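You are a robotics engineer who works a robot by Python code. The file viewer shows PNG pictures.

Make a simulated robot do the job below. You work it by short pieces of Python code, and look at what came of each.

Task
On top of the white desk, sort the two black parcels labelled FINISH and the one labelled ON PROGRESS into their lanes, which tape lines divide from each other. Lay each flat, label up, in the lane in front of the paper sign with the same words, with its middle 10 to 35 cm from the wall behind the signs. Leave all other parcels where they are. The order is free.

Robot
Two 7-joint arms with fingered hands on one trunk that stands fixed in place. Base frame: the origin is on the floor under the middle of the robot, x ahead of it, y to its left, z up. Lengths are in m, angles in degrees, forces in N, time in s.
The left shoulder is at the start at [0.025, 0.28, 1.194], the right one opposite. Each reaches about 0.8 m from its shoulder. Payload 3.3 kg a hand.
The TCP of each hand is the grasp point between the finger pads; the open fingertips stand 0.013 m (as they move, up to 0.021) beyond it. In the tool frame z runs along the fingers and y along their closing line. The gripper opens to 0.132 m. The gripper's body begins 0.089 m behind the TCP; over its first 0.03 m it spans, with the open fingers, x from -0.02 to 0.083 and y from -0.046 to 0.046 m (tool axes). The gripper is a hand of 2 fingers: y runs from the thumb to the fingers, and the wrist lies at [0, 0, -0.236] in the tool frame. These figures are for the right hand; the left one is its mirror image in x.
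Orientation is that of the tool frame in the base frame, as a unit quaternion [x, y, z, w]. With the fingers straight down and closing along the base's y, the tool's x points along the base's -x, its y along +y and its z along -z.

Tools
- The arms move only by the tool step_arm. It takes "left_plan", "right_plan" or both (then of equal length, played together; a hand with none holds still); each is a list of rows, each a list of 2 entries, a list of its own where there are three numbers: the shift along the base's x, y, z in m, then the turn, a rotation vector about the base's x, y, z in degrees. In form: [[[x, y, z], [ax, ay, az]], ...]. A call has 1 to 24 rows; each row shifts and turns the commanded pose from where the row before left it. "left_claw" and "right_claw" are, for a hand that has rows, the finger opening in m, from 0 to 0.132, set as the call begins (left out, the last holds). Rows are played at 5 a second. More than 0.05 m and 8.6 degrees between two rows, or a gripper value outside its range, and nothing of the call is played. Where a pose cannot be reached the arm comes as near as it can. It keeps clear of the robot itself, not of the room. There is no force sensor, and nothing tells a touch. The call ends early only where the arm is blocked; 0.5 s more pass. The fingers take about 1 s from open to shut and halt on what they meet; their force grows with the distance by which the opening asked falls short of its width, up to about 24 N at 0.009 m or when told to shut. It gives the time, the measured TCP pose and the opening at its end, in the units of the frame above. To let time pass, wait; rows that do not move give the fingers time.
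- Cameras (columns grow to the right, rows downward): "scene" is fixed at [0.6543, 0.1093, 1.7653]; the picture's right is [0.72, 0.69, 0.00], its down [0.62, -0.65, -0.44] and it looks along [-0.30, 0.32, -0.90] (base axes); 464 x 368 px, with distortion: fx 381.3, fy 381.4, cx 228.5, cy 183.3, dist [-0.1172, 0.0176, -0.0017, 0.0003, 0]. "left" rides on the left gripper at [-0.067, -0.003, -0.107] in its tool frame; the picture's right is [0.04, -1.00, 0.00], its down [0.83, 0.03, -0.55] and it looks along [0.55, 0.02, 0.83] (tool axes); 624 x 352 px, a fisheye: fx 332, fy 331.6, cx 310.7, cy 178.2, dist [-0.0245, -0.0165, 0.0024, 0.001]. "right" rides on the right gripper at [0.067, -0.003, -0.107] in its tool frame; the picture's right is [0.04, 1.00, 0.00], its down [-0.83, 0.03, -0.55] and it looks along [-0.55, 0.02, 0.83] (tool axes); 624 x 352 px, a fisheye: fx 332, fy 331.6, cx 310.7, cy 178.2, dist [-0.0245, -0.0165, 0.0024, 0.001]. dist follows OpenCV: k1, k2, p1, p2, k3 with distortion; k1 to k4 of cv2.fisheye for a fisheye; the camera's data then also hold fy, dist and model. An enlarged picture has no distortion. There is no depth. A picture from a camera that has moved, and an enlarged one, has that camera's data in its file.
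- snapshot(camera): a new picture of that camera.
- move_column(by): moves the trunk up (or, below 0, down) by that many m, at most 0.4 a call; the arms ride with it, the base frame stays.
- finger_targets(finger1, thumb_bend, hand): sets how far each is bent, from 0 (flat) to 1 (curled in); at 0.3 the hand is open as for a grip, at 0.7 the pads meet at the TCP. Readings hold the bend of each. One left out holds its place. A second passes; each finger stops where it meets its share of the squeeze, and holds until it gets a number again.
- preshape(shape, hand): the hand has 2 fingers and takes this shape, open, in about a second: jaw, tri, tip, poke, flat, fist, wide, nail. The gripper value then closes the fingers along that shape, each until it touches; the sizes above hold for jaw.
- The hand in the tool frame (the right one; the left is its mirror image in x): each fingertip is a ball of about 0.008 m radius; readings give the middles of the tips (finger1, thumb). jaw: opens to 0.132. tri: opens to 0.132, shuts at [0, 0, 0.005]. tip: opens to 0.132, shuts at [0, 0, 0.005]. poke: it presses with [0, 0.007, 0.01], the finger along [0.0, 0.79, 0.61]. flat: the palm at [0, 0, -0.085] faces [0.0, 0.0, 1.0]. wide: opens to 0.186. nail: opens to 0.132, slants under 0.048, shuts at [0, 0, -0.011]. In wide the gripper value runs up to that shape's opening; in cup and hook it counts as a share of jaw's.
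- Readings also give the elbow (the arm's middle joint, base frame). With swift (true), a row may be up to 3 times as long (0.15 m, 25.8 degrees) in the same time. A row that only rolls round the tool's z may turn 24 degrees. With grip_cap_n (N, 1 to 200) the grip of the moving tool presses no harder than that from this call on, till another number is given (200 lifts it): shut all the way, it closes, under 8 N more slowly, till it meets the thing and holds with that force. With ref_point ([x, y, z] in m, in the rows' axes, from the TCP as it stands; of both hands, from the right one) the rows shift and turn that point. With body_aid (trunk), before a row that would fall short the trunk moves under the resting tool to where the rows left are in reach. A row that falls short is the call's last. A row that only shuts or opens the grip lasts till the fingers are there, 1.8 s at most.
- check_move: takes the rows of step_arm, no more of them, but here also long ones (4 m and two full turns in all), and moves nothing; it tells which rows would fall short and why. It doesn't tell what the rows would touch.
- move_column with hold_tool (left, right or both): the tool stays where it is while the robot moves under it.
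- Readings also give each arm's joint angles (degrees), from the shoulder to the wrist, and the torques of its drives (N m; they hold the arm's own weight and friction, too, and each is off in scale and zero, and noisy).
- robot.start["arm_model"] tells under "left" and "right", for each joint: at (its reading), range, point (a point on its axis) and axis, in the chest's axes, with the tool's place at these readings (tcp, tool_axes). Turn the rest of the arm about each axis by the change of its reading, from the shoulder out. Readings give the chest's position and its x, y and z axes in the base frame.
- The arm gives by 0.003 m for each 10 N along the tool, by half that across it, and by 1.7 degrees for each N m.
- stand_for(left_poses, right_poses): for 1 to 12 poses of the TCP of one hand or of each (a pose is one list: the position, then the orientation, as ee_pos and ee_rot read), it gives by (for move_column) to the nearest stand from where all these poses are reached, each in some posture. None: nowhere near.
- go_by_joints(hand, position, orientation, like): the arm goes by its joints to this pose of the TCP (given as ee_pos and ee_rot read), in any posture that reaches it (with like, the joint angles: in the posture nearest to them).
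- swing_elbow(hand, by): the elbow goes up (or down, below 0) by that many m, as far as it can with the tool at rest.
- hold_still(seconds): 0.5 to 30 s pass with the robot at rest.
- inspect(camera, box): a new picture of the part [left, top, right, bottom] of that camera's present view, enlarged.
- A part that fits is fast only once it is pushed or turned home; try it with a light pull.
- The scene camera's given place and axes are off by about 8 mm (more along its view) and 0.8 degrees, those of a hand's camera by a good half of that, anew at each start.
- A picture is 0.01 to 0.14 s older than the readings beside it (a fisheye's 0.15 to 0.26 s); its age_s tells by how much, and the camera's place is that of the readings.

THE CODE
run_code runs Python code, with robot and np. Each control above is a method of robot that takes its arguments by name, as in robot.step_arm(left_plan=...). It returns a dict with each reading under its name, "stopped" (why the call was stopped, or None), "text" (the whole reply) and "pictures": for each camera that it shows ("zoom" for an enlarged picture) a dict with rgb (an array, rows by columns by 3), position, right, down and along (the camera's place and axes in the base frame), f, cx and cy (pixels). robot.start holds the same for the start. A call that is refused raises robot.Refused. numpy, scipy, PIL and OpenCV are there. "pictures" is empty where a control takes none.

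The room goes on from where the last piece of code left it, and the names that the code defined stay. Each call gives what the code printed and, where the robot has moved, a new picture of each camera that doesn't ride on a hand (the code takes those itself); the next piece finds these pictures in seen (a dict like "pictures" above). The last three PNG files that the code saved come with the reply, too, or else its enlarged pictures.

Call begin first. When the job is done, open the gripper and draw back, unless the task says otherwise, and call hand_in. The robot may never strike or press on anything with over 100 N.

Request:
begin()

```text
The code runs in /workdir/runs/start0.
clock: 0.0
left_ee_pos: [0.2855, 0.4075, 1.0312]
left_ee_rot: [0.0, 1.0, -0.001, -0.001]
left_gripper_width: 0.132
left_shape: jaw
left_bend: [0.3, 0.3]
left_fingertips: [[-0.0002, 0.0742, 0.0051], [-0.0007, -0.075, 0.0054]]
left_joint angles: [-8.5, 134.7, 14.1, 127.2, -59.9, 33.4, -123.7]
left_joint torques: [8.26, 6.05, 2.95, -1.86, 0.12, -0.03, -0.05]
left_elbow: [0.087, 0.4825, 1.396]
right_ee_pos: [0.2841, 0.0176, 1.0169]
right_ee_rot: [0.0, 1.0, 0.0, -0.001]
right_gripper_width: 0.1319
right_shape: jaw
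right_bend: [0.3, 0.3]
right_fingertips: [[0.0003, 0.0743, 0.0046], [-0.0004, -0.0741, 0.0051]]
right_joint angles: [119.2, -11.8, -88.6, 93.0, -83.7, 26.7, 106.7]
right_joint torques: [11.23, 3.12, 4.83, -1.75, 0.04, 0.02, -0.02]
right_elbow: [0.2721, -0.1922, 1.324]
trunk travel left (down, up): [-0.475, 0.286]
chest position: [0.0081, 0.0015, 1.1928]
chest axes: [[0.9996, -0.0001, -0.0288], [0.0, 1.0, -0.0021], [0.0288, 0.0021, 0.9996]]
at 0 s; pictures: scene
```

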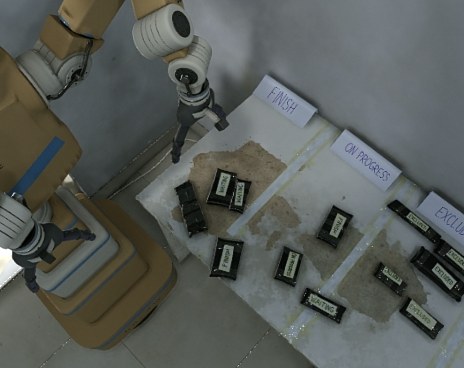

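```python
import json
print(robot.start.keys())
for k,v in robot.start['pictures'].items():
    print(k,{a:b for a,b in v.items() if a!='rgb'})
print(robot.start['arm_model'])
r=robot.inspect(camera='scene',box=[160,150,280,290])
r=robot.inspect(camera='scene',box=[260,190,380,330])
r=robot.inspect(camera='scene',box=[350,180,464,350])
print({a:b for a,b in r['pictures']['zoom'].items() if a!='rgb'}, r['pictures']['zoom']['rgb'].shape)
print(r['text'])
```

```text
dict_keys(['stopped', 'text', 'clock', 'left_ee_pos', 'left_ee_rot', 'left_gripper_width', 'left_shape', 'left_bend', 'left_fingertips', 'left_joint angles', 'left_joint torques', 'left_elbow', 'right_ee_pos', 'right_ee_rot', 'right_gripper_width', 'right_shape', 'right_bend', 'right_fingertips', 'right_joint angles', 'right_joint torques', 'right_elbow', 'trunk travel left (down, up)', 'chest position', 'chest axes', 'pictures', 'arm_model'])
scene {'position': array([0.6543, 0.1093, 1.7653]), 'right': array([0.7199, 0.6941, 0.    ]), 'down': array([ 0.6238, -0.647 , -0.4385]), 'along': array([-0.3044,  0.3157, -0.8987]), 'f': 381.3, 'cx': 228.5, 'cy': 183.3, 'fy': 381.4, 'dist': array([-0.1172,  0.0176, -0.0017,  0.0003,  0.    ]), 'model': 'radial', 'age_s': 0.03}
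right {'position': array([0.2155, 0.0145, 1.1232]), 'right': array([-4.140e-02,  9.992e-01, -4.000e-04]), 'down': array([0.8331, 0.0347, 0.552 ]), 'along': array([ 0.5515,  0.0226, -0.8338]), 'f': 332.0, 'cx': 310.7, 'cy': 178.2, 'fy': 331.6, 'dist': array([-0.0245, -0.0165,  0.0024,  0.001 ]), 'model': 'fisheye', 'age_s': 0.23}
left {'position': array([0.3534, 0.4047, 1.1382]), 'right': array([-0.0416, -0.9992,  0.0018]), 'down': array([-0.8316,  0.0356,  0.5541]), 'along': array([-0.5537,  0.0215, -0.8325]), 'f': 332.0, 'cx': 310.7, 'cy': 178.2, 'fy': 331.6, 'dist': array([-0.0245, -0.0165,  0.0024,  0.001 ]), 'model': 'fisheye', 'age_s': 0.205}
{'left': {'at': [-8.54, 134.73, 14.09, 127.19, -59.9, 33.44, -123.7], 'range': [[-66.0, 170.0], [-23.0, 147.0], [-147.0, 147.0], [2.0, 144.0], [-84.0, 84.0], [-115.0, 115.0], [-172.0, 172.0]], 'point': [[0.0165, 0.2117, 0.0013], [0.0165, 0.2777, 0.0015], [0.0255, 0.3397, 0.0624], [0.0742, 0.4793, 0.2055], [0.2365, 0.3805, 0.1428], [0.2707, 0.4023, 0.0849], [0.2724, 0.4025, 0.0299]], 'axis': [[0.0001, -1.0, -0.0021], [0.9893, 0.0004, -0.1457], [-0.1025, -0.709, -0.6977], [0.1404, 0.6841, -0.7158], [-0.6769, -0.4612, -0.5736], [-0.5547, 0.8319, -0.0144], [-0.0307, -0.0032, 0.9995]], 'slides': [False, False, False, False, False, False, False], 'tcp': [0.278, 0.4031, -0.1514], 'tool_axes': [[-0.9995, 0.0, -0.0307], [-0.0001, 1.0, 0.0032], [0.0307, 0.0032, -0.9995]]}, 'right': {'at': [119.17, -11.77, -88.55, 93.04, -83.71, 26.69, 106.68], 'range': [[-66.0, 170.0], [-23.0, 147.0], [-147.0, 147.0], [2.0, 144.0], [-84.0, 84.0], [-115.0, 115.0], [-172.0, 172.0]], 'point': [[0.0165, -0.2167, 0.0004], [0.0165, -0.2827, 0.0003], [0.0911, -0.265, 0.0422], [0.2597, -0.1959, 0.1379], [0.2369, 0.0027, 0.1314], [0.2692, 0.0121, 0.0691], [0.2709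, 0.0123, 0.0141]], 'axis': [[0.0001, -1.0, -0.0021], [0.49, 0.0018, -0.8717], [0.8534, 0.203, 0.4801], [-0.4853, -0.0266, 0.8739], [0.8421, 0.2547, 0.4754], [-0.287, 0.9579, -0.0049], [0.0297, 0.0038, -0.9996]], 'slides': [False, False, False, False, False, False, False], 'tcp': [0.2763, 0.013, -0.1671], 'tool_axes': [[-0.9996, 0.0001, -0.0297], [0.0, 1.0, 0.0038], [0.0297, 0.0038, -0.9996]]}}
{'position': array([0.6543, 0.1093, 1.7653]), 'right': array([0.7199, 0.6941, 0.    ]), 'down': array([ 0.6238, -0.647 , -0.4385]), 'along': array([-0.3044,  0.3157, -0.8987]), 'f': 777.7, 'cx': -59.7, 'cy': 6.7, 'age_s': 0.03} (374, 464, 3)
2.04 times; it has an f, cx and cy of its own
at 0 s; pictures: 002_zoom.png, 003_zoom.png, 004_zoom.png
```

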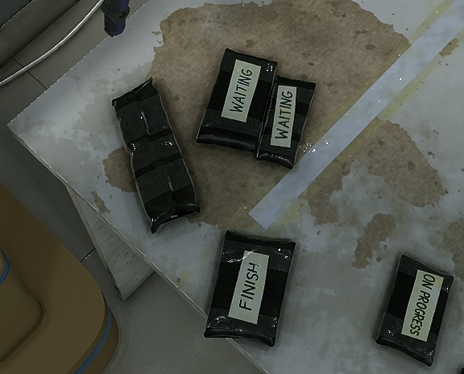

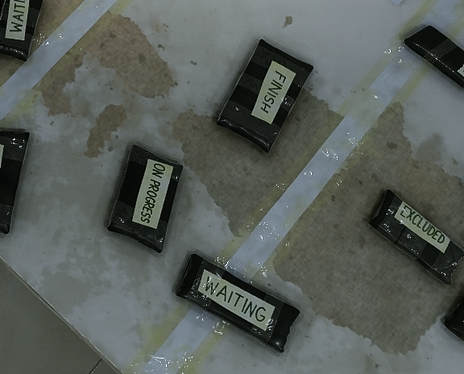

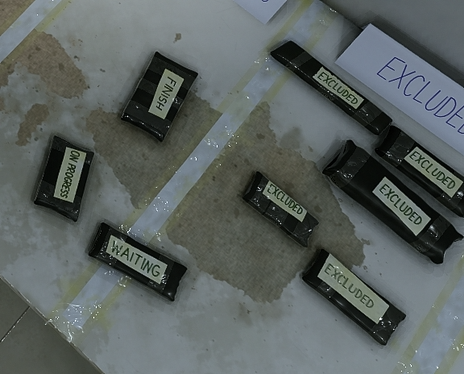

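```python
import cv2
from PIL import Image
from scipy.spatial.transform import Rotation as R
def save(p,name,scale=1):
    im=Image.fromarray(np.asarray(p['rgb']).astype(np.uint8))
    if scale!=1: im=im.resize((int(im.width*scale),int(im.height*scale)),Image.LANCZOS)
    im.save(name)
def ray(p,u,v):
    fx=p['f'];fy=p.get('fy',fx)
    K=np.array([[fx,0,p['cx']],[0,fy,p['cy']],[0,0,1.]])
    pt=np.array([[[u,v]]],float)
    m=p.get('model')
    if m=='fisheye': n=cv2.fisheye.undistortPoints(pt,K,np.array(p['dist'],float))[0,0]
    elif m=='radial': n=cv2.undistortPointsIter(pt,K,np.array(p['dist'],float),None,None,(3,100,1e-9))[0,0] if hasattr(cv2,'undistortPointsIter') else cv2.undistortPoints(pt,K,np.array(p['dist'],float))[0,0]
    else: n=np.array([(u-p['cx'])/fx,(v-p['cy'])/fy])
    d=np.array(p['right'])*n[0]+np.array(p['down'])*n[1]+np.array(p['along'])
    return np.array(p['position'],float),d/np.linalg.norm(d)
def onz(p,u,v,z):
    o,d=ray(p,u,v); return o+d*(z-o[2])/d[2]
def proj(p,P):
    P=np.atleast_2d(np.array(P,float))-np.array(p['position'])
    c=np.stack([P@np.array(p['right']),P@np.array(p['down']),P@np.array(p['along'])],1)
    fx=p['f'];fy=p.get('fy',fx)
    m=p.get('model')
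    if m=='fisheye':
        r=np.hypot(c[:,0],c[:,1]);th=np.arctan2(r,c[:,2]);k=p['dist']
        td=th*(1+k[0]*th**2+k[1]*th**4+k[2]*th**6+k[3]*th**8)
        x=c[:,0]/np.maximum(r,1e-9)*td;y=c[:,1]/np.maximum(r,1e-9)*td
    else:
        x=c[:,0]/c[:,2];y=c[:,1]/c[:,2]
        if m=='radial':
            k1,k2,p1,p2,k3=p['dist'];r2=x*x+y*y;g=1+k1*r2+k2*r2**2+k3*r2**3
            x,y=x*g+2*p1*x*y+p2*(r2+2*x*x),y*g+p1*(r2+2*y*y)+2*p2*x*y
    return np.stack([fx*x+p['cx'],fy*y+p['cy']],1)
def tri(obs):
    A=np.zeros((3,3));b=np.zeros(3);rs=[]
    for p,u,v in obs:
        o,d=ray(p,u,v);M=np.eye(3)-np.outer(d,d);A+=M;b+=M@o;rs.append((o,M))
    X=np.linalg.solve(A,b)
    return X,[float(np.linalg.norm(M@(X-o))) for o,M in rs]
def snap(c): 
    r=robot.snapshot(camera=c); return r['pictures'][c]
S0=snap('scene');L0=snap('left');R0=snap('right')
save(S0,'s0.png',2.5);save(L0,'l0.png',1.6);save(R0,'r0.png',1.6)
```

```text
at 0 s; pictures: s0.png, l0.png, r0.png
```

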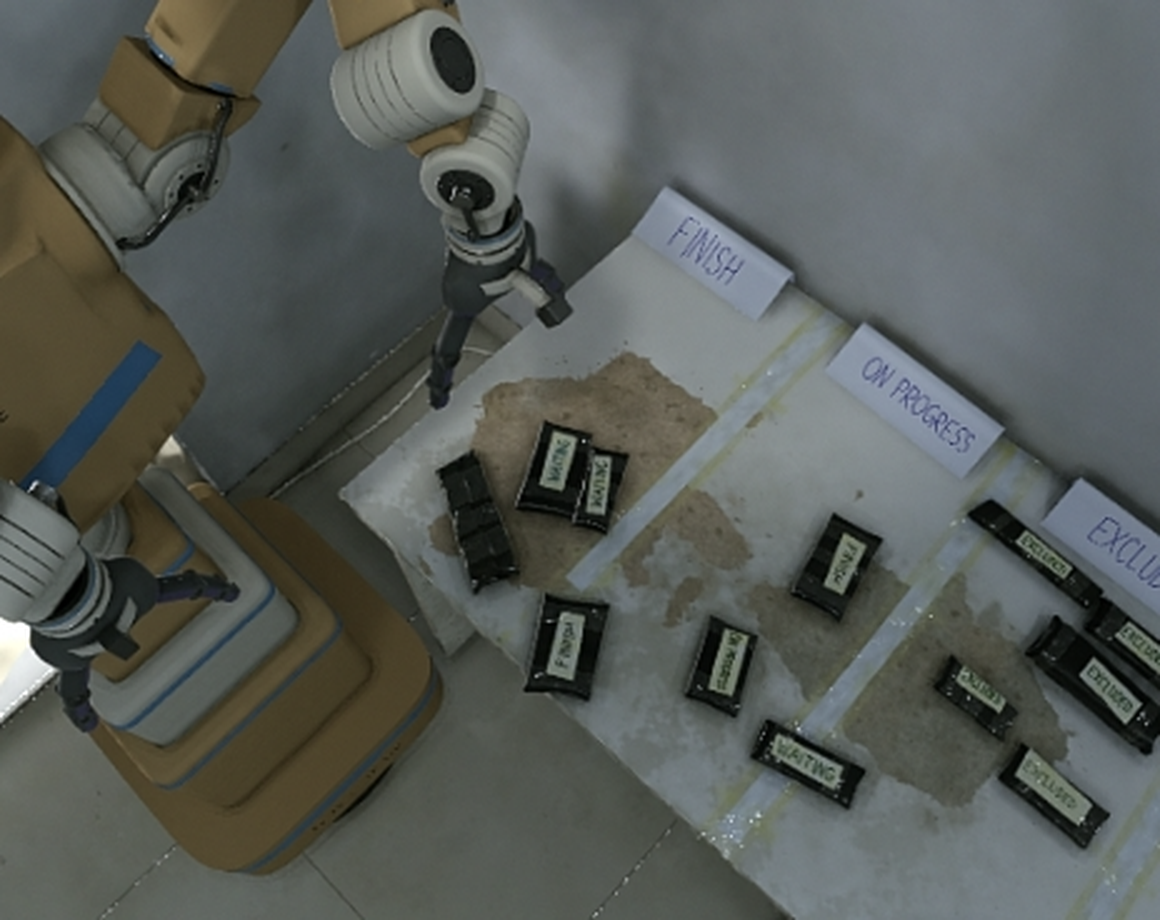

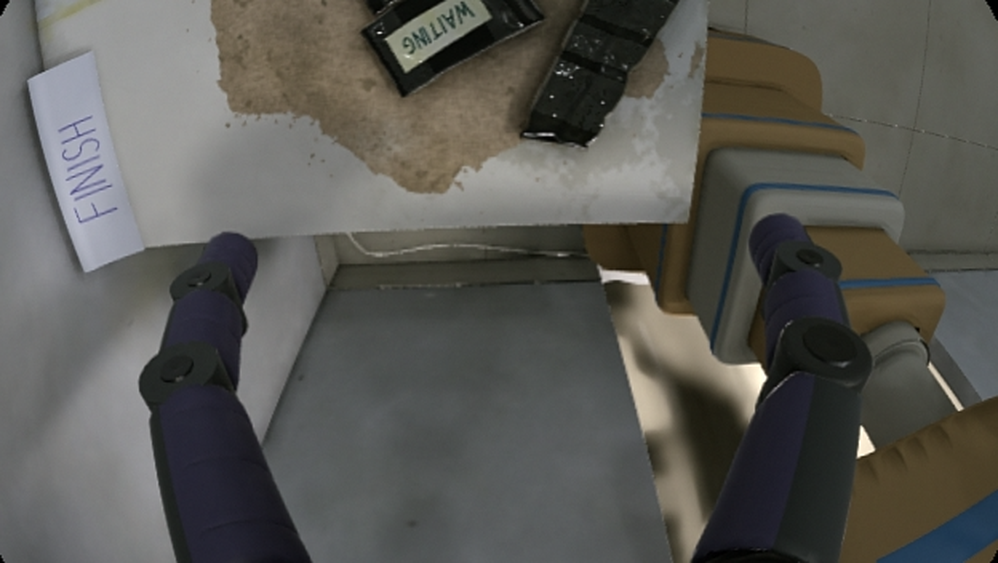

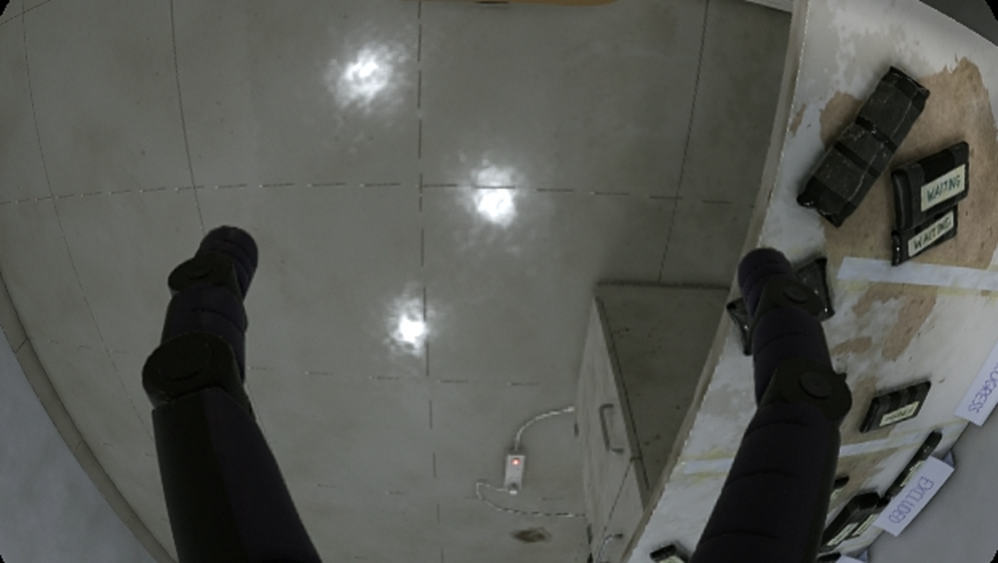

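```python
def S(u,v): return (S0,(u+.5)/2.5-.5,(v+.5)/2.5-.5)
def L(u,v): return (L0,(u+.5)/1.6-.5,(v+.5)/1.6-.5)
def Rr(u,v): return (R0,(u+.5)/1.6-.5,(v+.5)/1.6-.5)
np.set_printoptions(precision=4,suppress=True)
print('corner',tri([S(340,493),L(688,221)]))
print('sign fl',tri([S(632,234),L(144,250)]))
print('sign fr',tri([S(757,319),L(93,51)]))
print('sign top l',tri([S(666,186),L(85,271)]))
print('sign top r',tri([S(793,274),L(28,79)]))
print('stain',tri([S(626,352),L(233,112)]))
print('tape end',tri([S(567,577),Rr(843,257)]),tri([S(580,590),Rr(838,279)]))
print('parcel',tri([S(473,451),L(523,135),Rr(929,92)]))
for z in (0.72,0.75,0.78):
    print(z)
    for n,uv in dict(F1=(567,647),OP=(722,665),F2=(836,566),W1=(552,470),W2=(602,490),W3=(808,763),U=(476,520),tape1a=(574,583),tape1b=(832,322),tape2a=(722,842),tape2b=(1018,465),corner=(340,493),edge=(780,918)).items():
        print(n,onz(*S(*uv),z))
```

```text
corner (array([0.146 , 0.2457, 0.7424]), [0.003995610963701007, 0.003995610963701043])
sign fl (array([0.1576, 0.7452, 0.777 ]), [0.008327724604137032, 0.008327724604136985])
sign fr (array([0.3571, 0.7484, 0.778 ]), [0.008248919974768171, 0.008248919974768057])
sign top l (array([0.1486, 0.8235, 0.7971]), [0.01081459520693658, 0.010814595206936475])
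sign top r (array([0.3571, 0.8148, 0.8073]), [0.00817624776898308, 0.008176247768983076])
stain (array([0.2902, 0.5752, 0.8363]), [0.0017746038517884326, 0.001774603851788501])
tape end (array([0.4114, 0.353 , 0.756 ]), [0.0021947336105297495, 0.0021947336105295097]) (array([0.433 , 0.3513, 0.7617]), [0.0014233218155917191, 0.0014233218155916335])
parcel (array([0.2326, 0.388 , 0.7705]), [0.005747708884853082, 0.00549337062120366, 0.00031727722080252414])
0.72
F1 [0.4586 0.3042 0.72  ]
OP [0.5975 0.4087 0.72  ]
F2 [0.619  0.5903 0.72  ]
W1 [0.2931 0.449  0.72  ]
W2 [0.355  0.4717 0.72  ]
W3 [0.7353 0.3906 0.72  ]
U [0.2742 0.3396 0.72  ]
tape1a [0.412  0.3639 0.72  ]
tape1b [0.4084 0.8614 0.72  ]
tape2a [0.7205 0.2654 0.72  ]
tape2b [0.7071 0.8565 0.72  ]
corner [0.1303 0.249  0.72  ]
edge [0.8132 0.2491 0.72  ]
0.75
F1 [0.4642 0.2986 0.75  ]
OP [0.5991 0.4001 0.75  ]
F2 [0.62   0.5765 0.75  ]
W1 [0.3034 0.4392 0.75  ]
W2 [0.3635 0.4613 0.75  ]
W3 [0.733  0.3826 0.75  ]
U [0.2851 0.333  0.75  ]
tape1a [0.419  0.3566 0.75  ]
tape1b [0.4155 0.8398 0.75  ]
tape2a [0.7186 0.2609 0.75  ]
tape2b [0.7056 0.8351 0.75  ]
corner [0.1453 0.245  0.75  ]
edge [0.8087 0.2451 0.75  ]
0.78
F1 [0.4698 0.293  0.78  ]
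OP [0.6008 0.3915 0.78  ]
F2 [0.621  0.5627 0.78  ]
W1 [0.3138 0.4295 0.78  ]
W2 [0.3721 0.4509 0.78  ]
W3 [0.7306 0.3745 0.78  ]
U [0.296  0.3264 0.78  ]
tape1a [0.4259 0.3493 0.78  ]
tape1b [0.4225 0.8182 0.78  ]
tape2a [0.7167 0.2564 0.78  ]
tape2b [0.7041 0.8136 0.78  ]
corner [0.1604 0.2409 0.78  ]
edge [0.8041 0.241  0.78  ]
at 0 s; pictures: none, as the robot has not moved
```

```python
def ori(yaw,tilt=0,tdir=0):
    # yaw: rotation about base z from the start orientation; tilt: fingers lean toward azimuth tdir
    r=R.from_euler('z',yaw,degrees=True)*R.from_quat([0,1,0,0])
    a=np.radians(tdir)
    ax=np.array([np.sin(a),-np.cos(a),0])
    return R.from_rotvec(ax*np.radians(tilt))*r
print(ori(0,30,0).as_matrix())
for n,cs in dict(F1=[(545,594),(609,603),(590,700),(525,689)],OP=[(711,614),(758,635),(737,717),(685,693)],F2=[(833,513),(883,538),(838,621),(790,592)]).items():
    P=np.array([onz(*S(*c),0.76) for c in cs]);print(n,P.mean(0));print(P[:,:2])
    a=(P[0]+P[1]-P[2]-P[3])/2;b=(P[1]+P[2]-P[0]-P[3])/2
    print(np.linalg.norm(a),np.linalg.norm(b),np.degrees(np.arctan2(a[1],a[0])),np.degrees(np.arctan2(b[1],b[0])))
for n,p,yaw in [('F1',[0.464,0.3,0.76],-55),('OP',[0.6,0.4,0.76],-65),('F2',[0.62,0.577,0.76],-70),('P1',[0.22,0.62,0.76],-90),('P3',[0.55,0.58,0.76],-90)]:
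    for y in (yaw,yaw+180):
        for t in (0,20):
            r=robot.stand_for(left_poses=[list(p)+list(ori(y,t,25).as_quat())])
            print(n,y,t,r['text'])
```

```text
[[-0.866  0.     0.5  ]
 [ 0.     1.     0.   ]
 [-0.5    0.    -0.866]]
F1 [0.4653 0.2981 0.76  ]
[[0.4072 0.3228]
 [0.4649 0.3641]
 [0.5234 0.2724]
 [0.4659 0.2331]]
0.10800476525491537 0.07032589696340592 122.84385545982322 34.97377596682249
OP [0.5998 0.3986 0.76  ]
[[0.5541 0.4321]
 [0.6067 0.4495]
 [0.6474 0.3657]
 [0.5908 0.3472]]
0.09280852673684539 0.057453223028549744 114.62724671958269 18.19908323377263
F2 [0.6201 0.5731 0.76  ]
[[0.5784 0.6212]
 [0.6394 0.6366]
 [0.6611 0.5225]
 [0.6015 0.512 ]]
0.11391538927148769 0.061704141215556424 101.32835744140029 12.118015050703502
F1 -55 0 by: -0.1
F1 -55 20 by: 0.0
F1 125 0 by: -0.1
F1 125 20 by: 0.0
OP -65 0 by: None
OP -65 20 by: -0.3
OP 115 0 by: None
OP 115 20 by: -0.3
F2 -70 0 by: None
F2 -70 20 by: None
F2 110 0 by: None
F2 110 20 by: None
P1 -90 0 by: 0.0
P1 -90 20 by: 0.0
P1 90 0 by: 0.0
P1 90 20 by: 0.0
P3 -90 0 by: None
P3 -90 20 by: -0.3
P3 90 0 by: None
P3 90 20 by: -0.3
at 0 s; pictures: scene
```

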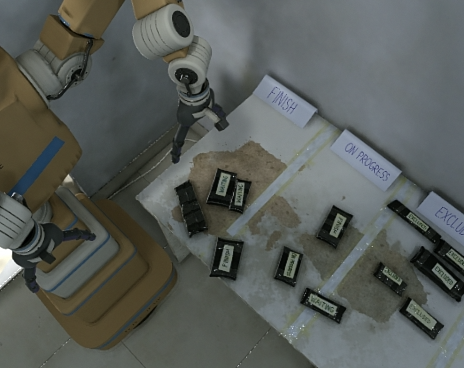

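```python
def grip_ori(close_az,tilt,roll=0):
    # tool y at azimuth close_az; lean about the closing line so fingers point toward azimuth close_az-90 (tilt>0)
    return ori(close_az-90,tilt,close_az-90)
for t in (25,30,35,40,45,50,60):
    out=[]
    for yaw in (11,191):
        r=robot.stand_for(left_poses=[[0.62,0.573,0.76]+list(ori(yaw,t,11).as_quat())]);out.append(r['text'])
    for yaw in (-79,101):
        r=robot.stand_for(left_poses=[[0.62,0.573,0.76]+list(ori(yaw,t,12).as_quat())]);out.append(r['text'])
    print('F2',t,out)
for t in (5,10,15,20,25,30,40):
    out=[]
    for yaw in (22,202):
        r=robot.stand_for(left_poses=[[0.6,0.4,0.76]+list(ori(yaw,t,22).as_quat())]);out.append(r['text'])
    for yaw in (-68,112):
        r=robot.stand_for(left_poses=[[0.6,0.4,0.76]+list(ori(yaw,t,22).as_quat())]);out.append(r['text'])
    print('OP',t,out)
print(r.keys())
```

```text
F2 25 ['by: None', 'by: None', 'by: None', 'by: None']
F2 30 ['by: -0.3', 'by: -0.3', 'by: -0.3', 'by: -0.3']
F2 35 ['by: -0.3', 'by: -0.3', 'by: -0.3', 'by: -0.3']
F2 40 ['by: -0.3', 'by: -0.3', 'by: -0.3', 'by: -0.3']
F2 45 ['by: -0.3', 'by: -0.3', 'by: -0.3', 'by: -0.3']
F2 50 ['by: -0.3', 'by: -0.3', 'by: -0.3', 'by: -0.3']
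F2 60 ['by: -0.3', 'by: -0.3', 'by: -0.3', 'by: -0.3']
OP 5 ['by: None', 'by: None', 'by: None', 'by: None']
OP 10 ['by: -0.3', 'by: -0.3', 'by: -0.3', 'by: -0.3']
OP 15 ['by: -0.3', 'by: -0.3', 'by: -0.3', 'by: -0.3']
OP 20 ['by: -0.3', 'by: -0.3', 'by: -0.3', 'by: -0.3']
OP 25 ['by: -0.3', 'by: -0.3', 'by: -0.3', 'by: -0.3']
OP 30 ['by: -0.2', 'by: -0.2', 'by: -0.2', 'by: -0.2']
OP 40 ['by: -0.2', 'by: -0.2', 'by: -0.2', 'by: -0.2']
dict_keys(['stopped', 'text', 'by', 'pictures'])
at 0 s; pictures: scene
```

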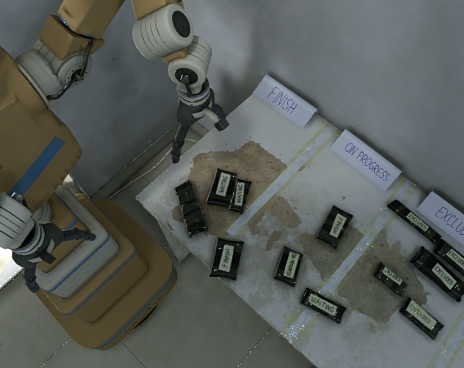

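```python
st=dict(robot.start)
def upd(r):
    global st
    st=r
    print('t',r['clock'],'stopped',r['stopped'],'pos',np.array(r['left_ee_pos']),'w',r['left_gripper_width'],'elb',r['left_elbow'],'q',r['left_joint angles'],'chest',r['chest position'])
    return r
def cur(): return np.array(st['left_ee_pos']),R.from_quat(st['left_ee_rot'])
def rows_to(p0,r0,p,r,step=0.03,astep=6):
    d=np.array(p)-p0;rv=np.degrees((r*r0.inv()).as_rotvec())
    n=int(max(1,np.ceil(np.linalg.norm(d)/step),np.ceil(np.linalg.norm(rv)/astep)))
    return [[list(map(float,d/n)),list(map(float,rv/n))] for _ in range(n)]
def chk(way,step=0.03,astep=6):
    p0,r0=cur();rows=[]
    for p,r in way:
        rows+=rows_to(p0,r0,p,r,10,170);p0,r0=np.array(p),r
    t=robot.check_move(left_plan=rows);print(t['text']);return t
def mv(p,r=None,step=0.03,astep=6,**kw):
    p0,r0=cur()
    if r is None:r=r0
    rows=rows_to(p0,r0,p,r,step,astep)
    for i in range(0,len(rows),24):
        res=upd(robot.step_arm(left_plan=rows[i:i+24],**kw))
        if res['stopped']: print(res['text']);break
    p1,r1=cur();print(' err',p1-np.array(p),np.degrees((r1*r.inv()).magnitude()).round(2))
    return res
t=chk([([0.42,0.36,0.98],ori(0,30,0))])
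mv([0.42,0.36,0.98],ori(0,30,0))
robot.hold_still(seconds=0.5)
L1=snap('left');save(L1,'l1.png',1.8)
```

```text
every row is in reach
left fingertips at the last pose, as now bent (base frame): [[0.421, 0.433, 0.977], [0.421, 0.284, 0.976]]
t 2.4 stopped None pos [0.4205 0.3596 0.9827] w 0.132 elb [0.1543, 0.4833, 1.3583] q [-29.2, 133.9, 22.0, 130.9, -41.8, -10.9, -112.2] chest [0.0085, 0.0013, 1.1928]
 err [ 0.0005 -0.0004  0.0027] 0.34
at 3 s; pictures: scene, l1.png
```

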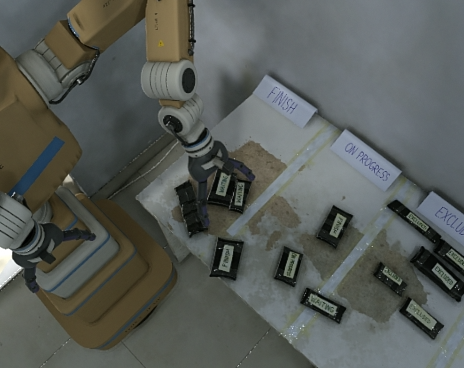

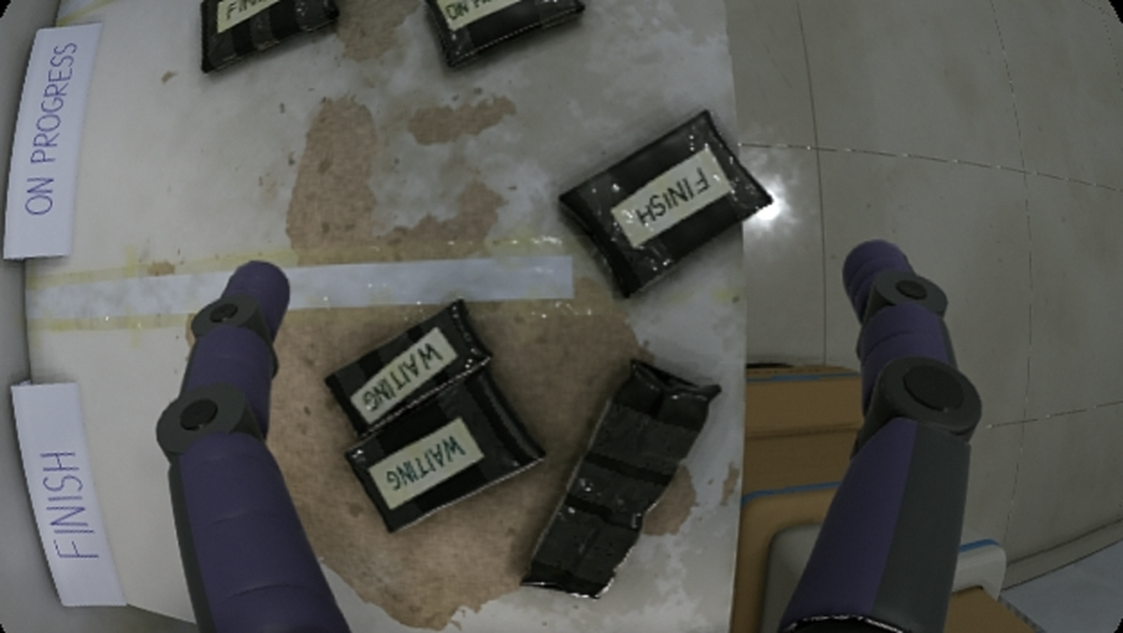

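```python
mv([0.50,0.30,0.93],ori(0,35,0))
robot.hold_still(seconds=0.5)
L2=snap('left');save(L2,'l2.png',1.8)
chk([([0.50,0.47,0.95],ori(0,42,0))])
mv([0.50,0.47,0.95],ori(0,42,0))
robot.hold_still(seconds=0.5)
L3=snap('left');save(L3,'l3.png',1.8)
```

```text
t 4.2 stopped None pos [0.499  0.2975 0.9279] w 0.132 elb [0.2471, 0.4378, 1.3049] q [-56.6, 143.7, 39.2, 115.9, -41.2, -23.1, -110.0] chest [0.0101, 0.0022, 1.1937]
 err [-0.001  -0.0025 -0.0021] 0.31
every row is in reach
left fingertips at the last pose, as now bent (base frame): [[0.503, 0.546, 0.947], [0.502, 0.397, 0.947]]
t 6.5 stopped None pos [0.5012 0.471  0.9506] w 0.132 elb [0.1215, 0.5477, 1.2601] q [-42.2, 111.1, 25.9, 108.2, -30.8, -14.2, -150.0] chest [0.0088, 0.0028, 1.1909]
 err [0.0012 0.001  0.0006] 0.26
at 7 s; pictures: scene, l2.png, l3.png
```

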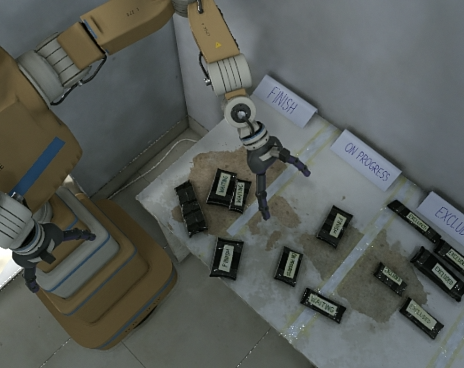

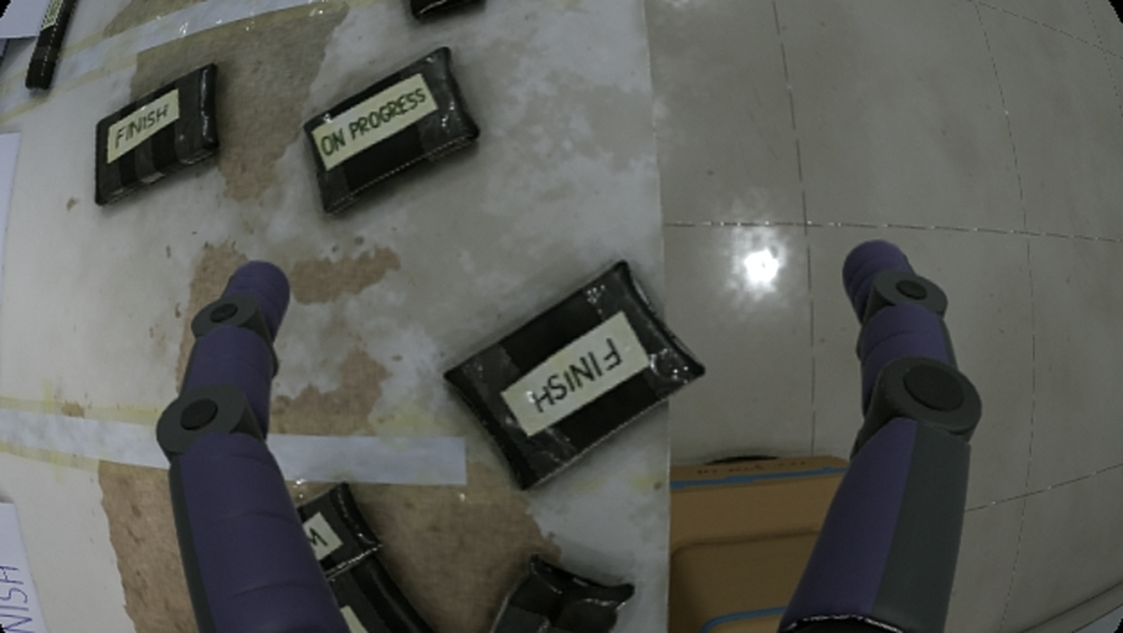

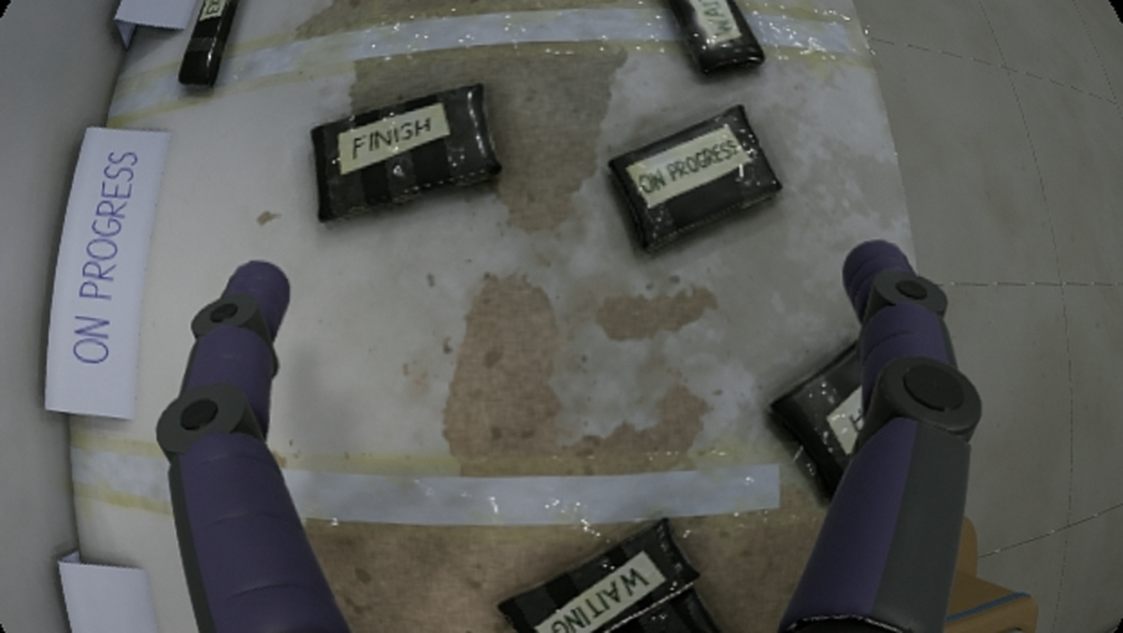

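```python
def O(p,u,v,s=1.8): return (p,(u+.5)/s-.5,(v+.5)/s-.5)
pts=dict(
 tapeA=[O(L1,571,256),O(L2,464,437),O(L3,779,464)],
 tapeB=[O(L1,573,298),O(L2,466,484),O(L3,779,508)],
 spot=[O(L1,168,77),O(L2,72,204),O(L3,266,217)],
 F1a=[O(L1,559,198),O(L2,445,376),O(L3,770,407)],
 F1b=[O(L1,707,111),O(L2,624,261)],
 F1c=[O(L1,774,201),O(L2,705,371)],
 F1d=[O(L1,626,297),O(L2,526,489)],
 F1l1=[O(L1,611,210),O(L2,501,394)],
 F1l2=[O(L1,708,148),O(L2,621,311)],
 F1l3=[O(L1,733,188),O(L2,649,363)],
 F1l4=[O(L1,634,249),O(L2,528,436)],
 OPa=[O(L2,304,124),O(L3,610,160)],
 OPb=[O(L2,446,47),O(L3,742,105)],
 OPc=[O(L2,479,134),O(L3,781,187)],
 OPd=[O(L1,451,67),O(L2,327,213),O(L3,646,251)],
 OPl1=[O(L2,311,133),O(L3,625,168)],
 OPl2=[O(L2,420,73),O(L3,728,124)],
 OPl3=[O(L2,438,108),O(L3,750,161)],
 OPl4=[O(L2,327,170),O(L3,648,208)],
 F2a=[O(L2,97,124),O(L3,311,130)],
 F2b=[O(L2,215,64),O(L3,482,85)],
 F2c=[O(L2,218,150),O(L3,500,171)],
 F2d=[O(L1,204,70),O(L2,98,205),O(L3,321,221)],
 F2l1=[O(L2,108,125),O(L3,338,134)],
 F2l2=[O(L2,178,89),O(L3,442,103)],
 F2l3=[O(L2,179,121),O(L3,449,135)],
 F2l4=[O(L2,107,162),O(L3,341,175)],
 W=[O(L1,461,299),O(L2,346,483),O(L3,666,518)],
)
for k,v in pts.items():
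    X,e=tri(v);print(k,X,np.round(e,4))
r=robot.inspect(camera='left',box=[160,30,300,135])
r=robot.inspect(camera='left',box=[320,45,450,150])
```

```text
tapeA [0.4411 0.356  0.748 ] [0.0011 0.0013 0.0007]
tapeB [0.4155 0.3561 0.7481] [0.0009 0.0014 0.0006]
spot [0.6022 0.6644 0.7449] [0.0011 0.0004 0.0009]
F1a [0.4745 0.3626 0.7565] [0.0003 0.0008 0.0006]
F1b [0.5297 0.2695 0.7534] [0.0009 0.0009]
F1c [0.4723 0.2301 0.7544] [0.0009 0.0009]
F1d [0.4145 0.3244 0.7509] [0.0002 0.0002]
F1l1 [0.4657 0.3329 0.7646] [0.0006 0.0006]
F1l2 [0.504  0.2725 0.7604] [0.0011 0.0011]
F1l3 [0.4782 0.2604 0.7672] [0.0011 0.0011]
F1l4 [0.4434 0.3204 0.76  ] [0.0013 0.0013]
OPa [0.6178 0.4445 0.7589] [0.0003 0.0003]
OPb [0.6545 0.3609 0.76  ] [0.0002 0.0002]
OPc [0.6013 0.3427 0.7559] [0. 0.]
OPd [0.5635 0.4275 0.756 ] [0.0009 0.001  0.0002]
OPl1 [0.6097 0.4368 0.7644] [0.0002 0.0002]
OPl2 [0.6373 0.3737 0.7656] [0.0004 0.0004]
OPl3 [0.6145 0.3632 0.7648] [0.0004 0.0004]
OPl4 [0.5863 0.4256 0.7637] [0.0004 0.0004]
F2a [0.6544 0.63   0.7593] [0.0002 0.0002]
F2b [0.6742 0.519  0.7574] [0.0003 0.0003]
F2c [0.6138 0.5077 0.7558] [0.001 0.001]
F2d [0.5922 0.6169 0.7572] [0.0004 0.0003 0.0003]
F2l1 [0.6451 0.6066 0.7675] [0.001 0.001]
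F2l2 [0.6579 0.5415 0.7663] [0. 0.]
F2l3 [0.6351 0.5364 0.7659] [0.0007 0.0007]
F2l4 [0.6175 0.6022 0.7665] [0.001 0.001]
W [0.4168 0.423  0.7539] [0.0004 0.0006 0.0003]
at 7 s; pictures: 099_zoom.png, 100_zoom.png
```

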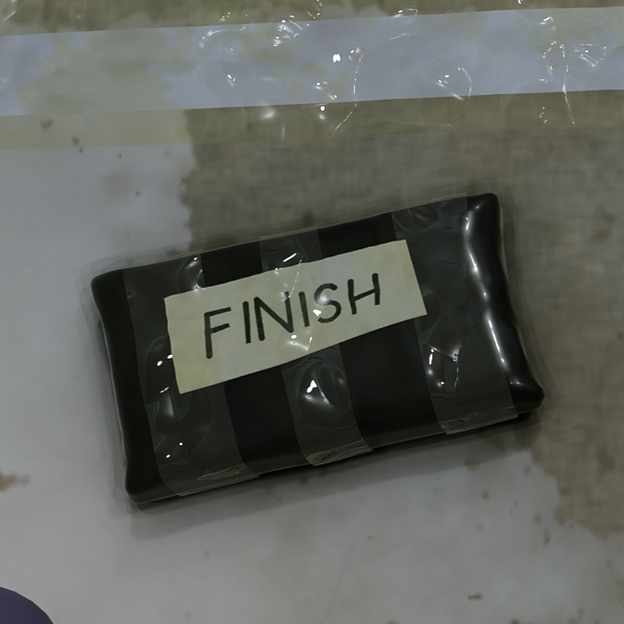

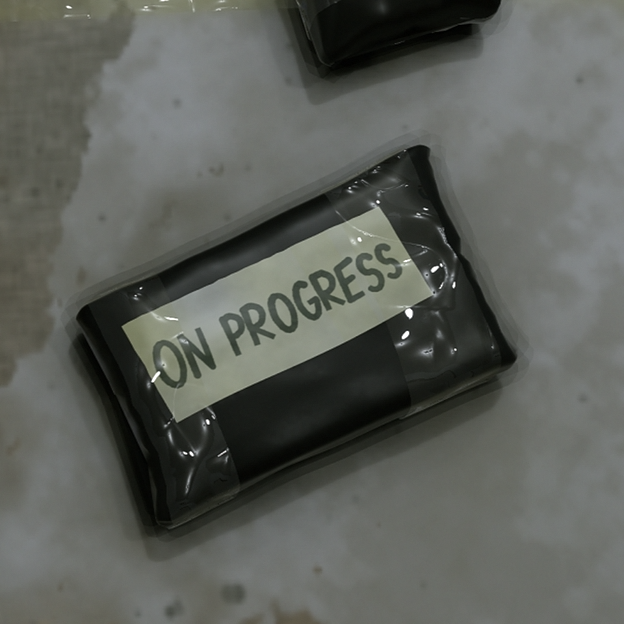

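```python
Z=[[0,0,0],[0,0,0]]
for w in (0.12,0.11,0.10,0.085,0.07,0.055):
    r=robot.step_arm(left_plan=[Z,Z],left_claw=w);st=r
    print(w,r['left_gripper_width'],r['left_fingertips'],r['left_bend'])
r=robot.step_arm(left_plan=[Z,Z],left_claw=0.132);st=r
chk([([0.45,0.32,0.93],ori(-56,15,0)),([0.473,0.297,0.86],ori(-56)),([0.473,0.297,0.77],ori(-56))])
for yaw in (-56,124):
  print(robot.stand_for(left_poses=[[0.473,0.297,0.765]+list(ori(yaw).as_quat()),[0.473,0.297,0.87]+list(ori(yaw).as_quat()),[0.22,0.62,0.87]+list(ori(yaw-34).as_quat()),[0.22,0.62,0.765]+list(ori(yaw-34).as_quat())])['text'])
p,r_=cur()
for t in st['left_fingertips']:
    print((proj(L3,p+r_.apply(t))+.5)*1.8-.5)
```

```text
0.12 0.1188 [[-0.0005, 0.0656, 0.0063], [0.0005, -0.0667, 0.005]] [0.35, 0.34]
0.11 0.1084 [[-0.0002, 0.0628, 0.0052], [0.0002, -0.0639, 0.0049]] [0.37, 0.37]
0.1 0.0945 [[0.0002, 0.0561, 0.0062], [0.0, -0.0587, 0.0046]] [0.41, 0.42]
0.085 0.0838 [[0.0, 0.0493, 0.0054], [-0.0001, -0.0507, 0.0051]] [0.45, 0.45]
0.07 0.0692 [[0.0001, 0.0418, 0.0047], [-0.0003, -0.0445, 0.0045]] [0.49, 0.49]
0.055 0.0542 [[-0.0002, 0.0351, 0.005], [-0.0004, -0.0362, 0.0039]] [0.54, 0.54]
left hand would fall short: row 2, 3 (row 2: joint 2, 7 at its end (1 is at the shoulder); short by 0.054 m and 11.0 degrees; another posture of the arm reaches the last pose; with body_aid the robot looks for a place from which the rows are in reach)
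left fingertips at the last pose, as now bent (base frame): [[0.533, 0.339, 0.765], [0.409, 0.256, 0.766]]
by: -0.1
by: -0.1
[[258.2419 308.5355]]
[[876.3535 286.0766]]
at 16 s; pictures: scene
```

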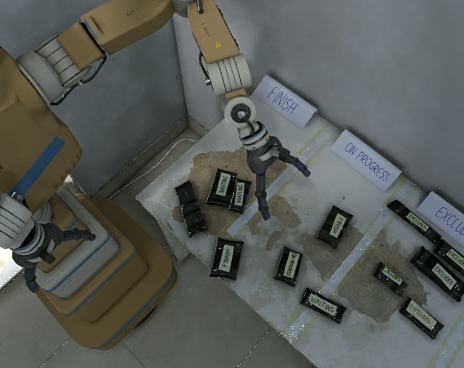

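```python
mv([0.45,0.40,0.95],ori(20,25,10))
upd(robot.move_column(by=-0.15,hold_tool='left'))
print(st['right_ee_pos'],st['right_elbow'],st['chest axes'])
chk([([0.45,0.34,0.92],ori(70,10,0)),([0.473,0.297,0.86],ori(124)),([0.473,0.297,0.76],ori(124)),([0.473,0.297,0.86],ori(124)),([0.22,0.62,0.86],ori(90)),([0.22,0.62,0.76],ori(90))])
robot.hold_still(seconds=0.5)
L4=snap('left');save(L4,'l4.png',1.8)
```

```text
t 17.7 stopped None pos [0.4483 0.4021 0.951 ] w 0.1311 elb [0.1814, 0.5015, 1.3164] q [-44.5, 128.8, 34.8, 115.5, -52.3, -7.2, -104.0] chest [0.0096, 0.0032, 1.1955]
 err [-0.0017  0.0021  0.001 ] 0.24
t 20.6 stopped None pos [0.4496 0.4012 0.9518] w 0.1311 elb [0.1446, 0.4846, 1.2247] q [-19.1, 131.9, 41.0, 111.2, -69.1, 16.1, -106.5] chest [0.0226, 0.0029, 1.0427]
[0.284, 0.0176, 0.8666] [0.2851, -0.1903, 1.1726] [[0.9956, -0.0002, -0.094], [0.0, 1.0, -0.002], [0.094, 0.002, 0.9956]]
left hand would fall short: row 2, 3, 4 (row 2: joint 2, 5 at its end (1 is at the shoulder); short by 0.039 m and 28.0 degrees; another posture of the arm reaches the last pose; with body_aid the robot looks for a place from which the rows are in reach)
left fingertips at the last pose, as now bent (base frame): [[0.146, 0.62, 0.754], [0.295, 0.62, 0.755]]
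at 21 s; pictures: scene, l4.png
```

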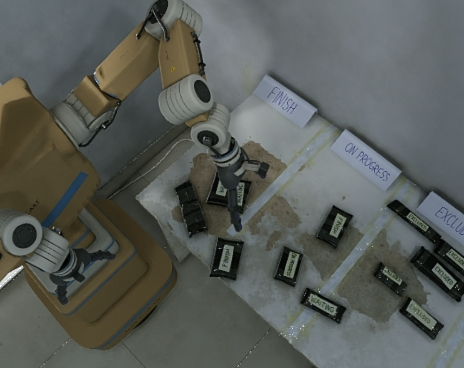

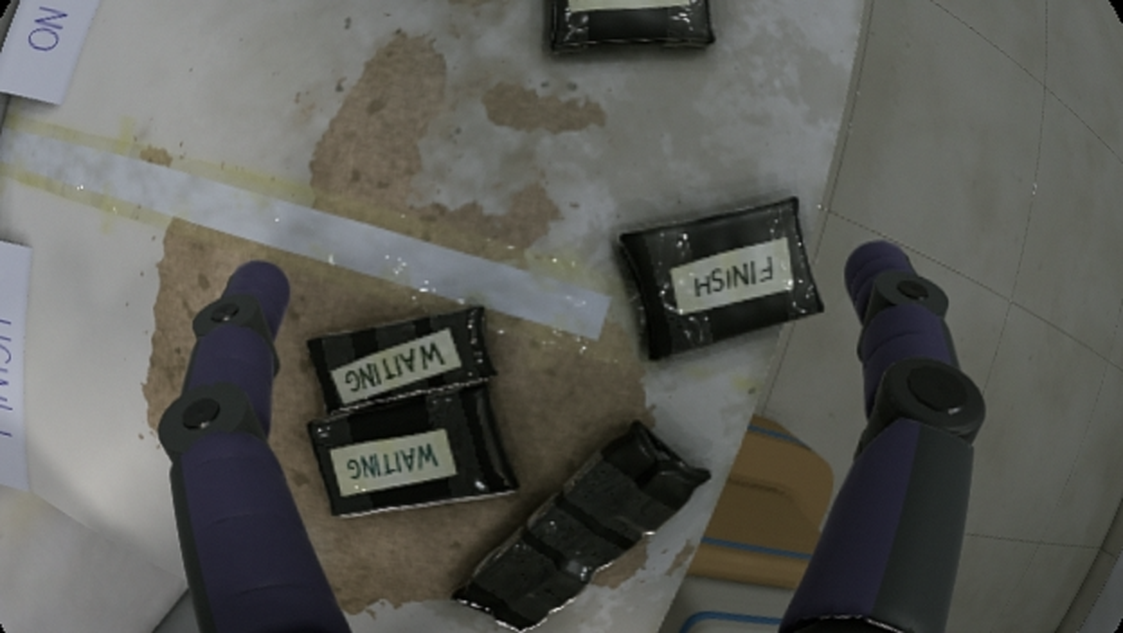

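```python
from scipy.optimize import least_squares
AM=robot.start['arm_model']['left']
at=np.array(AM['at']);rng=np.array(AM['range']);PT=np.array(AM['point']);AX=np.array(AM['axis']);AX=AX/np.linalg.norm(AX,axis=1)[:,None]
TA=np.array(AM['tool_axes']).T
def chest(s=None):
    s=s or st
    return np.array(s['chest position']),np.array(s['chest axes']).T
def fk(q,ch=None):
    cp,cR=ch or chest()
    Rm=np.eye(3);t=np.zeros(3);pts=[]
    for i in range(7):
        pts.append(Rm@PT[i]+t)
        Ri=R.from_rotvec(AX[i]*np.radians(q[i]-at[i])).as_matrix()
        t=Rm@(PT[i]-Ri@PT[i])+t;Rm=Rm@Ri
    p=Rm@np.array(AM['tcp'])+t
    return cp+cR@p,R.from_matrix(cR@Rm@TA),np.array([cp+cR@x for x in pts])
p,r,pp=fk(st['left_joint angles']);print(p,r.as_quat(),cur()[0],cur()[1].as_quat());print(pp)
def ik(p,r,q0,ch=None,m=0):
    def f(q):
        a,b,_=fk(q,ch);return np.r_[(a-p)*1000,np.degrees((b*r.inv()).as_rotvec())*3,(q-q0)*0.003]
    s=least_squares(f,np.clip(q0,rng[:,0]+m+.1,rng[:,1]-m-.1),bounds=(rng[:,0]+m,rng[:,1]-m),max_nfev=60)
    return s.x,np.linalg.norm(s.fun[:6])
rs=np.random.default_rng(0)
def sols(p,r,n=25,ch=None,m=3):
    out=[]
    for i in range(n):
        q,e=ik(np.array(p),r,rs.uniform(rng[:,0],rng[:,1]),ch,m)
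        if e<1: out.append(q)
    out.sort(key=lambda q:q[0])
    for q in out: print('  ',q.round(0),'elb',fk(q,ch)[2][3].round(2))
    return out
for p,r in [([0.473,0.297,0.76],ori(124)),([0.473,0.297,0.86],ori(124)),([0.22,0.62,0.76],ori(90))]:
    print(p);sols(p,r)
```

```text
[0.4468 0.3991 0.9535] [-0.1679  0.9615 -0.0007  0.2175] [0.4496 0.4012 0.9518] [-0.1689  0.9617 -0.002   0.2159]
[[0.0391 0.2146 1.042 ]
 [0.0392 0.2806 1.0421]
 [0.0633 0.3457 1.0952]
 [0.1444 0.4849 1.2231]
 [0.3053 0.3659 1.2216]
 [0.3478 0.3821 1.1675]
 [0.3709 0.3861 1.1177]]
[0.473, 0.297, 0.76]
   [ 107.   30. -108.   76.  -81.   13.  -10.] elb [0.3  0.4  1.09]
   [ 107.   30. -108.   76.  -81.   13.  -10.] elb [0.3  0.4  1.09]
   [ 107.   30. -108.   76.  -81.   13.  -10.] elb [0.3  0.4  1.09]
   [ 111.   29. -115.   78.  -76.   17.   -8.] elb [0.3 0.4 1.1]
   [123. -18. 141.  85.  50.  29.  58.] elb [0.3  0.21 1.15]
   [ 124.   21. -144.   85.  -49.   30.    6.] elb [0.29 0.37 1.16]
[0.473, 0.297, 0.86]
   [ 126.   25. -121.   76.  -81.   31.  -10.] elb [0.28 0.38 1.17]
   [ 126.   25. -121.   76.  -81.   31.  -10.] elb [0.28 0.38 1.17]
   [ 126.   25. -121.   76.  -81.   31.  -10.] elb [0.28 0.38 1.17]
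   [ 126.   25. -121.   76.  -81.   31.  -10.] elb [0.28 0.38 1.17]
   [ 126.   25. -121.   76.  -81.   31.  -10.] elb [0.28 0.38 1.17]
   [129. -20. 127.  79.  73.  36.  70.] elb [0.28 0.2  1.18]
   [ 131.   23. -131.   79.  -72.   36.   -6.] elb [0.27 0.38 1.19]
   [137. -15. 144.  84.  53.  44.  60.] elb [0.27 0.22 1.21]
   [137. -15. 144.  84.  53.  44.  60.] elb [0.27 0.22 1.21]
   [137. -15. 144.  84.  53.  44.  60.] elb [0.27 0.22 1.21]
[0.22, 0.62, 0.76]
   [-29. 144. -57. 105.  14.  28. -57.] elb [0.18 0.47 1.22]
   [-20. 139. -51. 105.  -3.  28. -63.] elb [0.14 0.49 1.22]
   [-12. 133. -46. 104. -17.  28. -69.] elb [0.11 0.51 1.21]
   [-10. 133. -46. 104. -20.  27. -70.] elb [0.11 0.51 1.21]
   [ 25. 109. -39.  99. -69.  15. -88.] elb [0.03 0.56 1.12]
   [ 43. 103. -46.  96. -81.  10. -92.] elb [0.03 0.57 1.09]
   [107.  25.  93.  96.  81.  10. -32.] elb [0.29 0.43 1.09]
   [107.  25.  93.  96.  81.  10. -32.] elb [0.29 0.43 1.09]
   [107.  25.  93.  96.  81.  10. -32.] elb [0.29 0.43 1.09]
   [112.  25.  97.  98.  74.  13. -34.] elb [0.28 0.43 1.11]
   [115.  26.  99.  99.  70.  15. -35.] elb [0.28 0.43 1.12]
   [118.  26. 101.  99.  65.  17. -37.] elb [0.27 0.43 1.13]
at 21 s; pictures: none, as the robot has not moved
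```

```python
q0=np.array(st['left_joint angles'])
def best(p,r,q0,ch=None):
    last=None
    for m in (0,3,6,10,15,20):
        q,e=ik(np.array(p),r,q0,ch,m)
        if e>1:break
        last=(m,q.round(0),fk(q,ch)[2][3].round(2),fk(q,ch)[2][4].round(2));q0=q
    return last
for yaw in (-56,124):
  for t in (0,10,15,20,25,30):
    print(yaw,t,best([0.473,0.297,0.76],ori(yaw,t,-56),q0+[0,0,0,0,0,0,yaw-20]),'|',best([0.473,0.297,0.84],ori(yaw,t,-56),q0+[0,0,0,0,0,0,yaw-20]))
for yaw in (90,124,150,180,270):
    print(yaw,best([0.23,0.6,0.76],ori(yaw,20,yaw-180),np.array([-20,130,-40,100,0,28,yaw-150])))
```

```text
-56 0 None | None
-56 10 None | None
-56 15 (0, array([ -50.,  147.,   28.,   97.,  -30.,   22., -172.]), array([0.26, 0.43, 1.16]), array([0.41, 0.35, 1.05])) | (0, array([ -39.,  147.,   31.,   97.,  -38.,   32., -172.]), array([0.23, 0.43, 1.2 ]), array([0.4 , 0.34, 1.13]))
-56 20 (0, array([ -48.,  144.,   24.,  100.,  -22.,   20., -172.]), array([0.25, 0.44, 1.17]), array([0.39, 0.37, 1.04])) | (0, array([ -38.,  143.,   28.,  100.,  -32.,   29., -172.]), array([0.22, 0.45, 1.2 ]), array([0.38, 0.37, 1.12]))
-56 25 (0, array([ -47.,  143.,   18.,  102.,  -13.,   19., -172.]), array([0.24, 0.45, 1.17]), array([0.38, 0.39, 1.03])) | (3, array([ -34.,  143.,   18.,  103.,  -18.,   28., -169.]), array([0.21, 0.45, 1.21]), array([0.37, 0.39, 1.11]))
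-56 30 (0, array([ -46.,  143.,   11.,  103.,   -2.,   18., -172.]), array([0.24, 0.45, 1.17]), array([0.37, 0.41, 1.02])) | (3, array([ -32.,  142.,   12.,  105.,  -10.,   27., -169.]), array([0.2 , 0.46, 1.21]), array([0.36, 0.41, 1.1 ]))
124 0 None | None
124 10 (3, array([-59., 144.,  49.,  92., -53.,  20.,   0.]), array([0.27, 0.43, 1.13]), array([0.42, 0.33, 1.06])) | (6, array([-60., 141.,  71.,  87., -78.,  21.,  -8.]), array([0.26, 0.44, 1.14]), array([0.42, 0.32, 1.14]))
124 15 (6, array([-56., 141.,  42.,  96., -44.,  19.,   2.]), array([0.26, 0.45, 1.14]), array([0.41, 0.35, 1.05])) | (10, array([-55., 137.,  62.,  93., -67.,  23.,  -4.]), array([0.25, 0.46, 1.15]), array([0.41, 0.34, 1.13]))
124 20 (10, array([-55., 137.,  41.,  98., -38.,  18.,   1.]), array([0.25, 0.47, 1.13]), array([0.4 , 0.37, 1.05])) | (10, array([-45., 136.,  44.,  99., -48.,  26.,   2.]), array([0.22, 0.47, 1.17]), array([0.39, 0.37, 1.12]))
124 25 (10, array([-53., 134.,  34., 101., -29.,  17.,   1.]), array([0.23, 0.48, 1.14]), array([0.38, 0.39, 1.04])) | (15, array([-44., 132.,  42., 101., -43.,  25.,   1.]), array([0.21, 0.48, 1.16]), array([0.38, 0.39, 1.11]))
124 30 (15, array([-51., 132.,  29., 103., -21.,  16.,  -0.]), array([0.22, 0.49, 1.14]), array([0.37, 0.41, 1.02])) | (20, array([-44., 127.,  42., 103., -40.,  23.,  -1.]), array([0.2 , 0.5 , 1.15]), array([0.37, 0.41, 1.1 ]))
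90 (20, array([-20., 127., -47.,  86.,  -2.,  55., -66.]), array([0.13, 0.53, 1.18]), array([0.21, 0.64, 1.04]))
124 (20, array([ -7., 127., -60.,  96.,   5.,  43., -34.]), array([0.09, 0.53, 1.19]), array([0.16, 0.64, 1.04]))
150 (20, array([  9., 127., -66., 106.,  -4.,  30., -15.]), array([0.04, 0.53, 1.2 ]), array([0.13, 0.62, 1.04]))
180 (20, array([ 25., 127., -68., 116., -17.,  12.,  10.]), array([-0.  ,  0.53,  1.19]), array([0.12, 0.59, 1.05]))
270 (20, array([ -7., 127., -26., 123., -49.,  -5., 124.]), array([0.1 , 0.52, 1.2 ]), array([0.23, 0.5 , 1.05]))
at 21 s; pictures: none, as the robot has not moved
```

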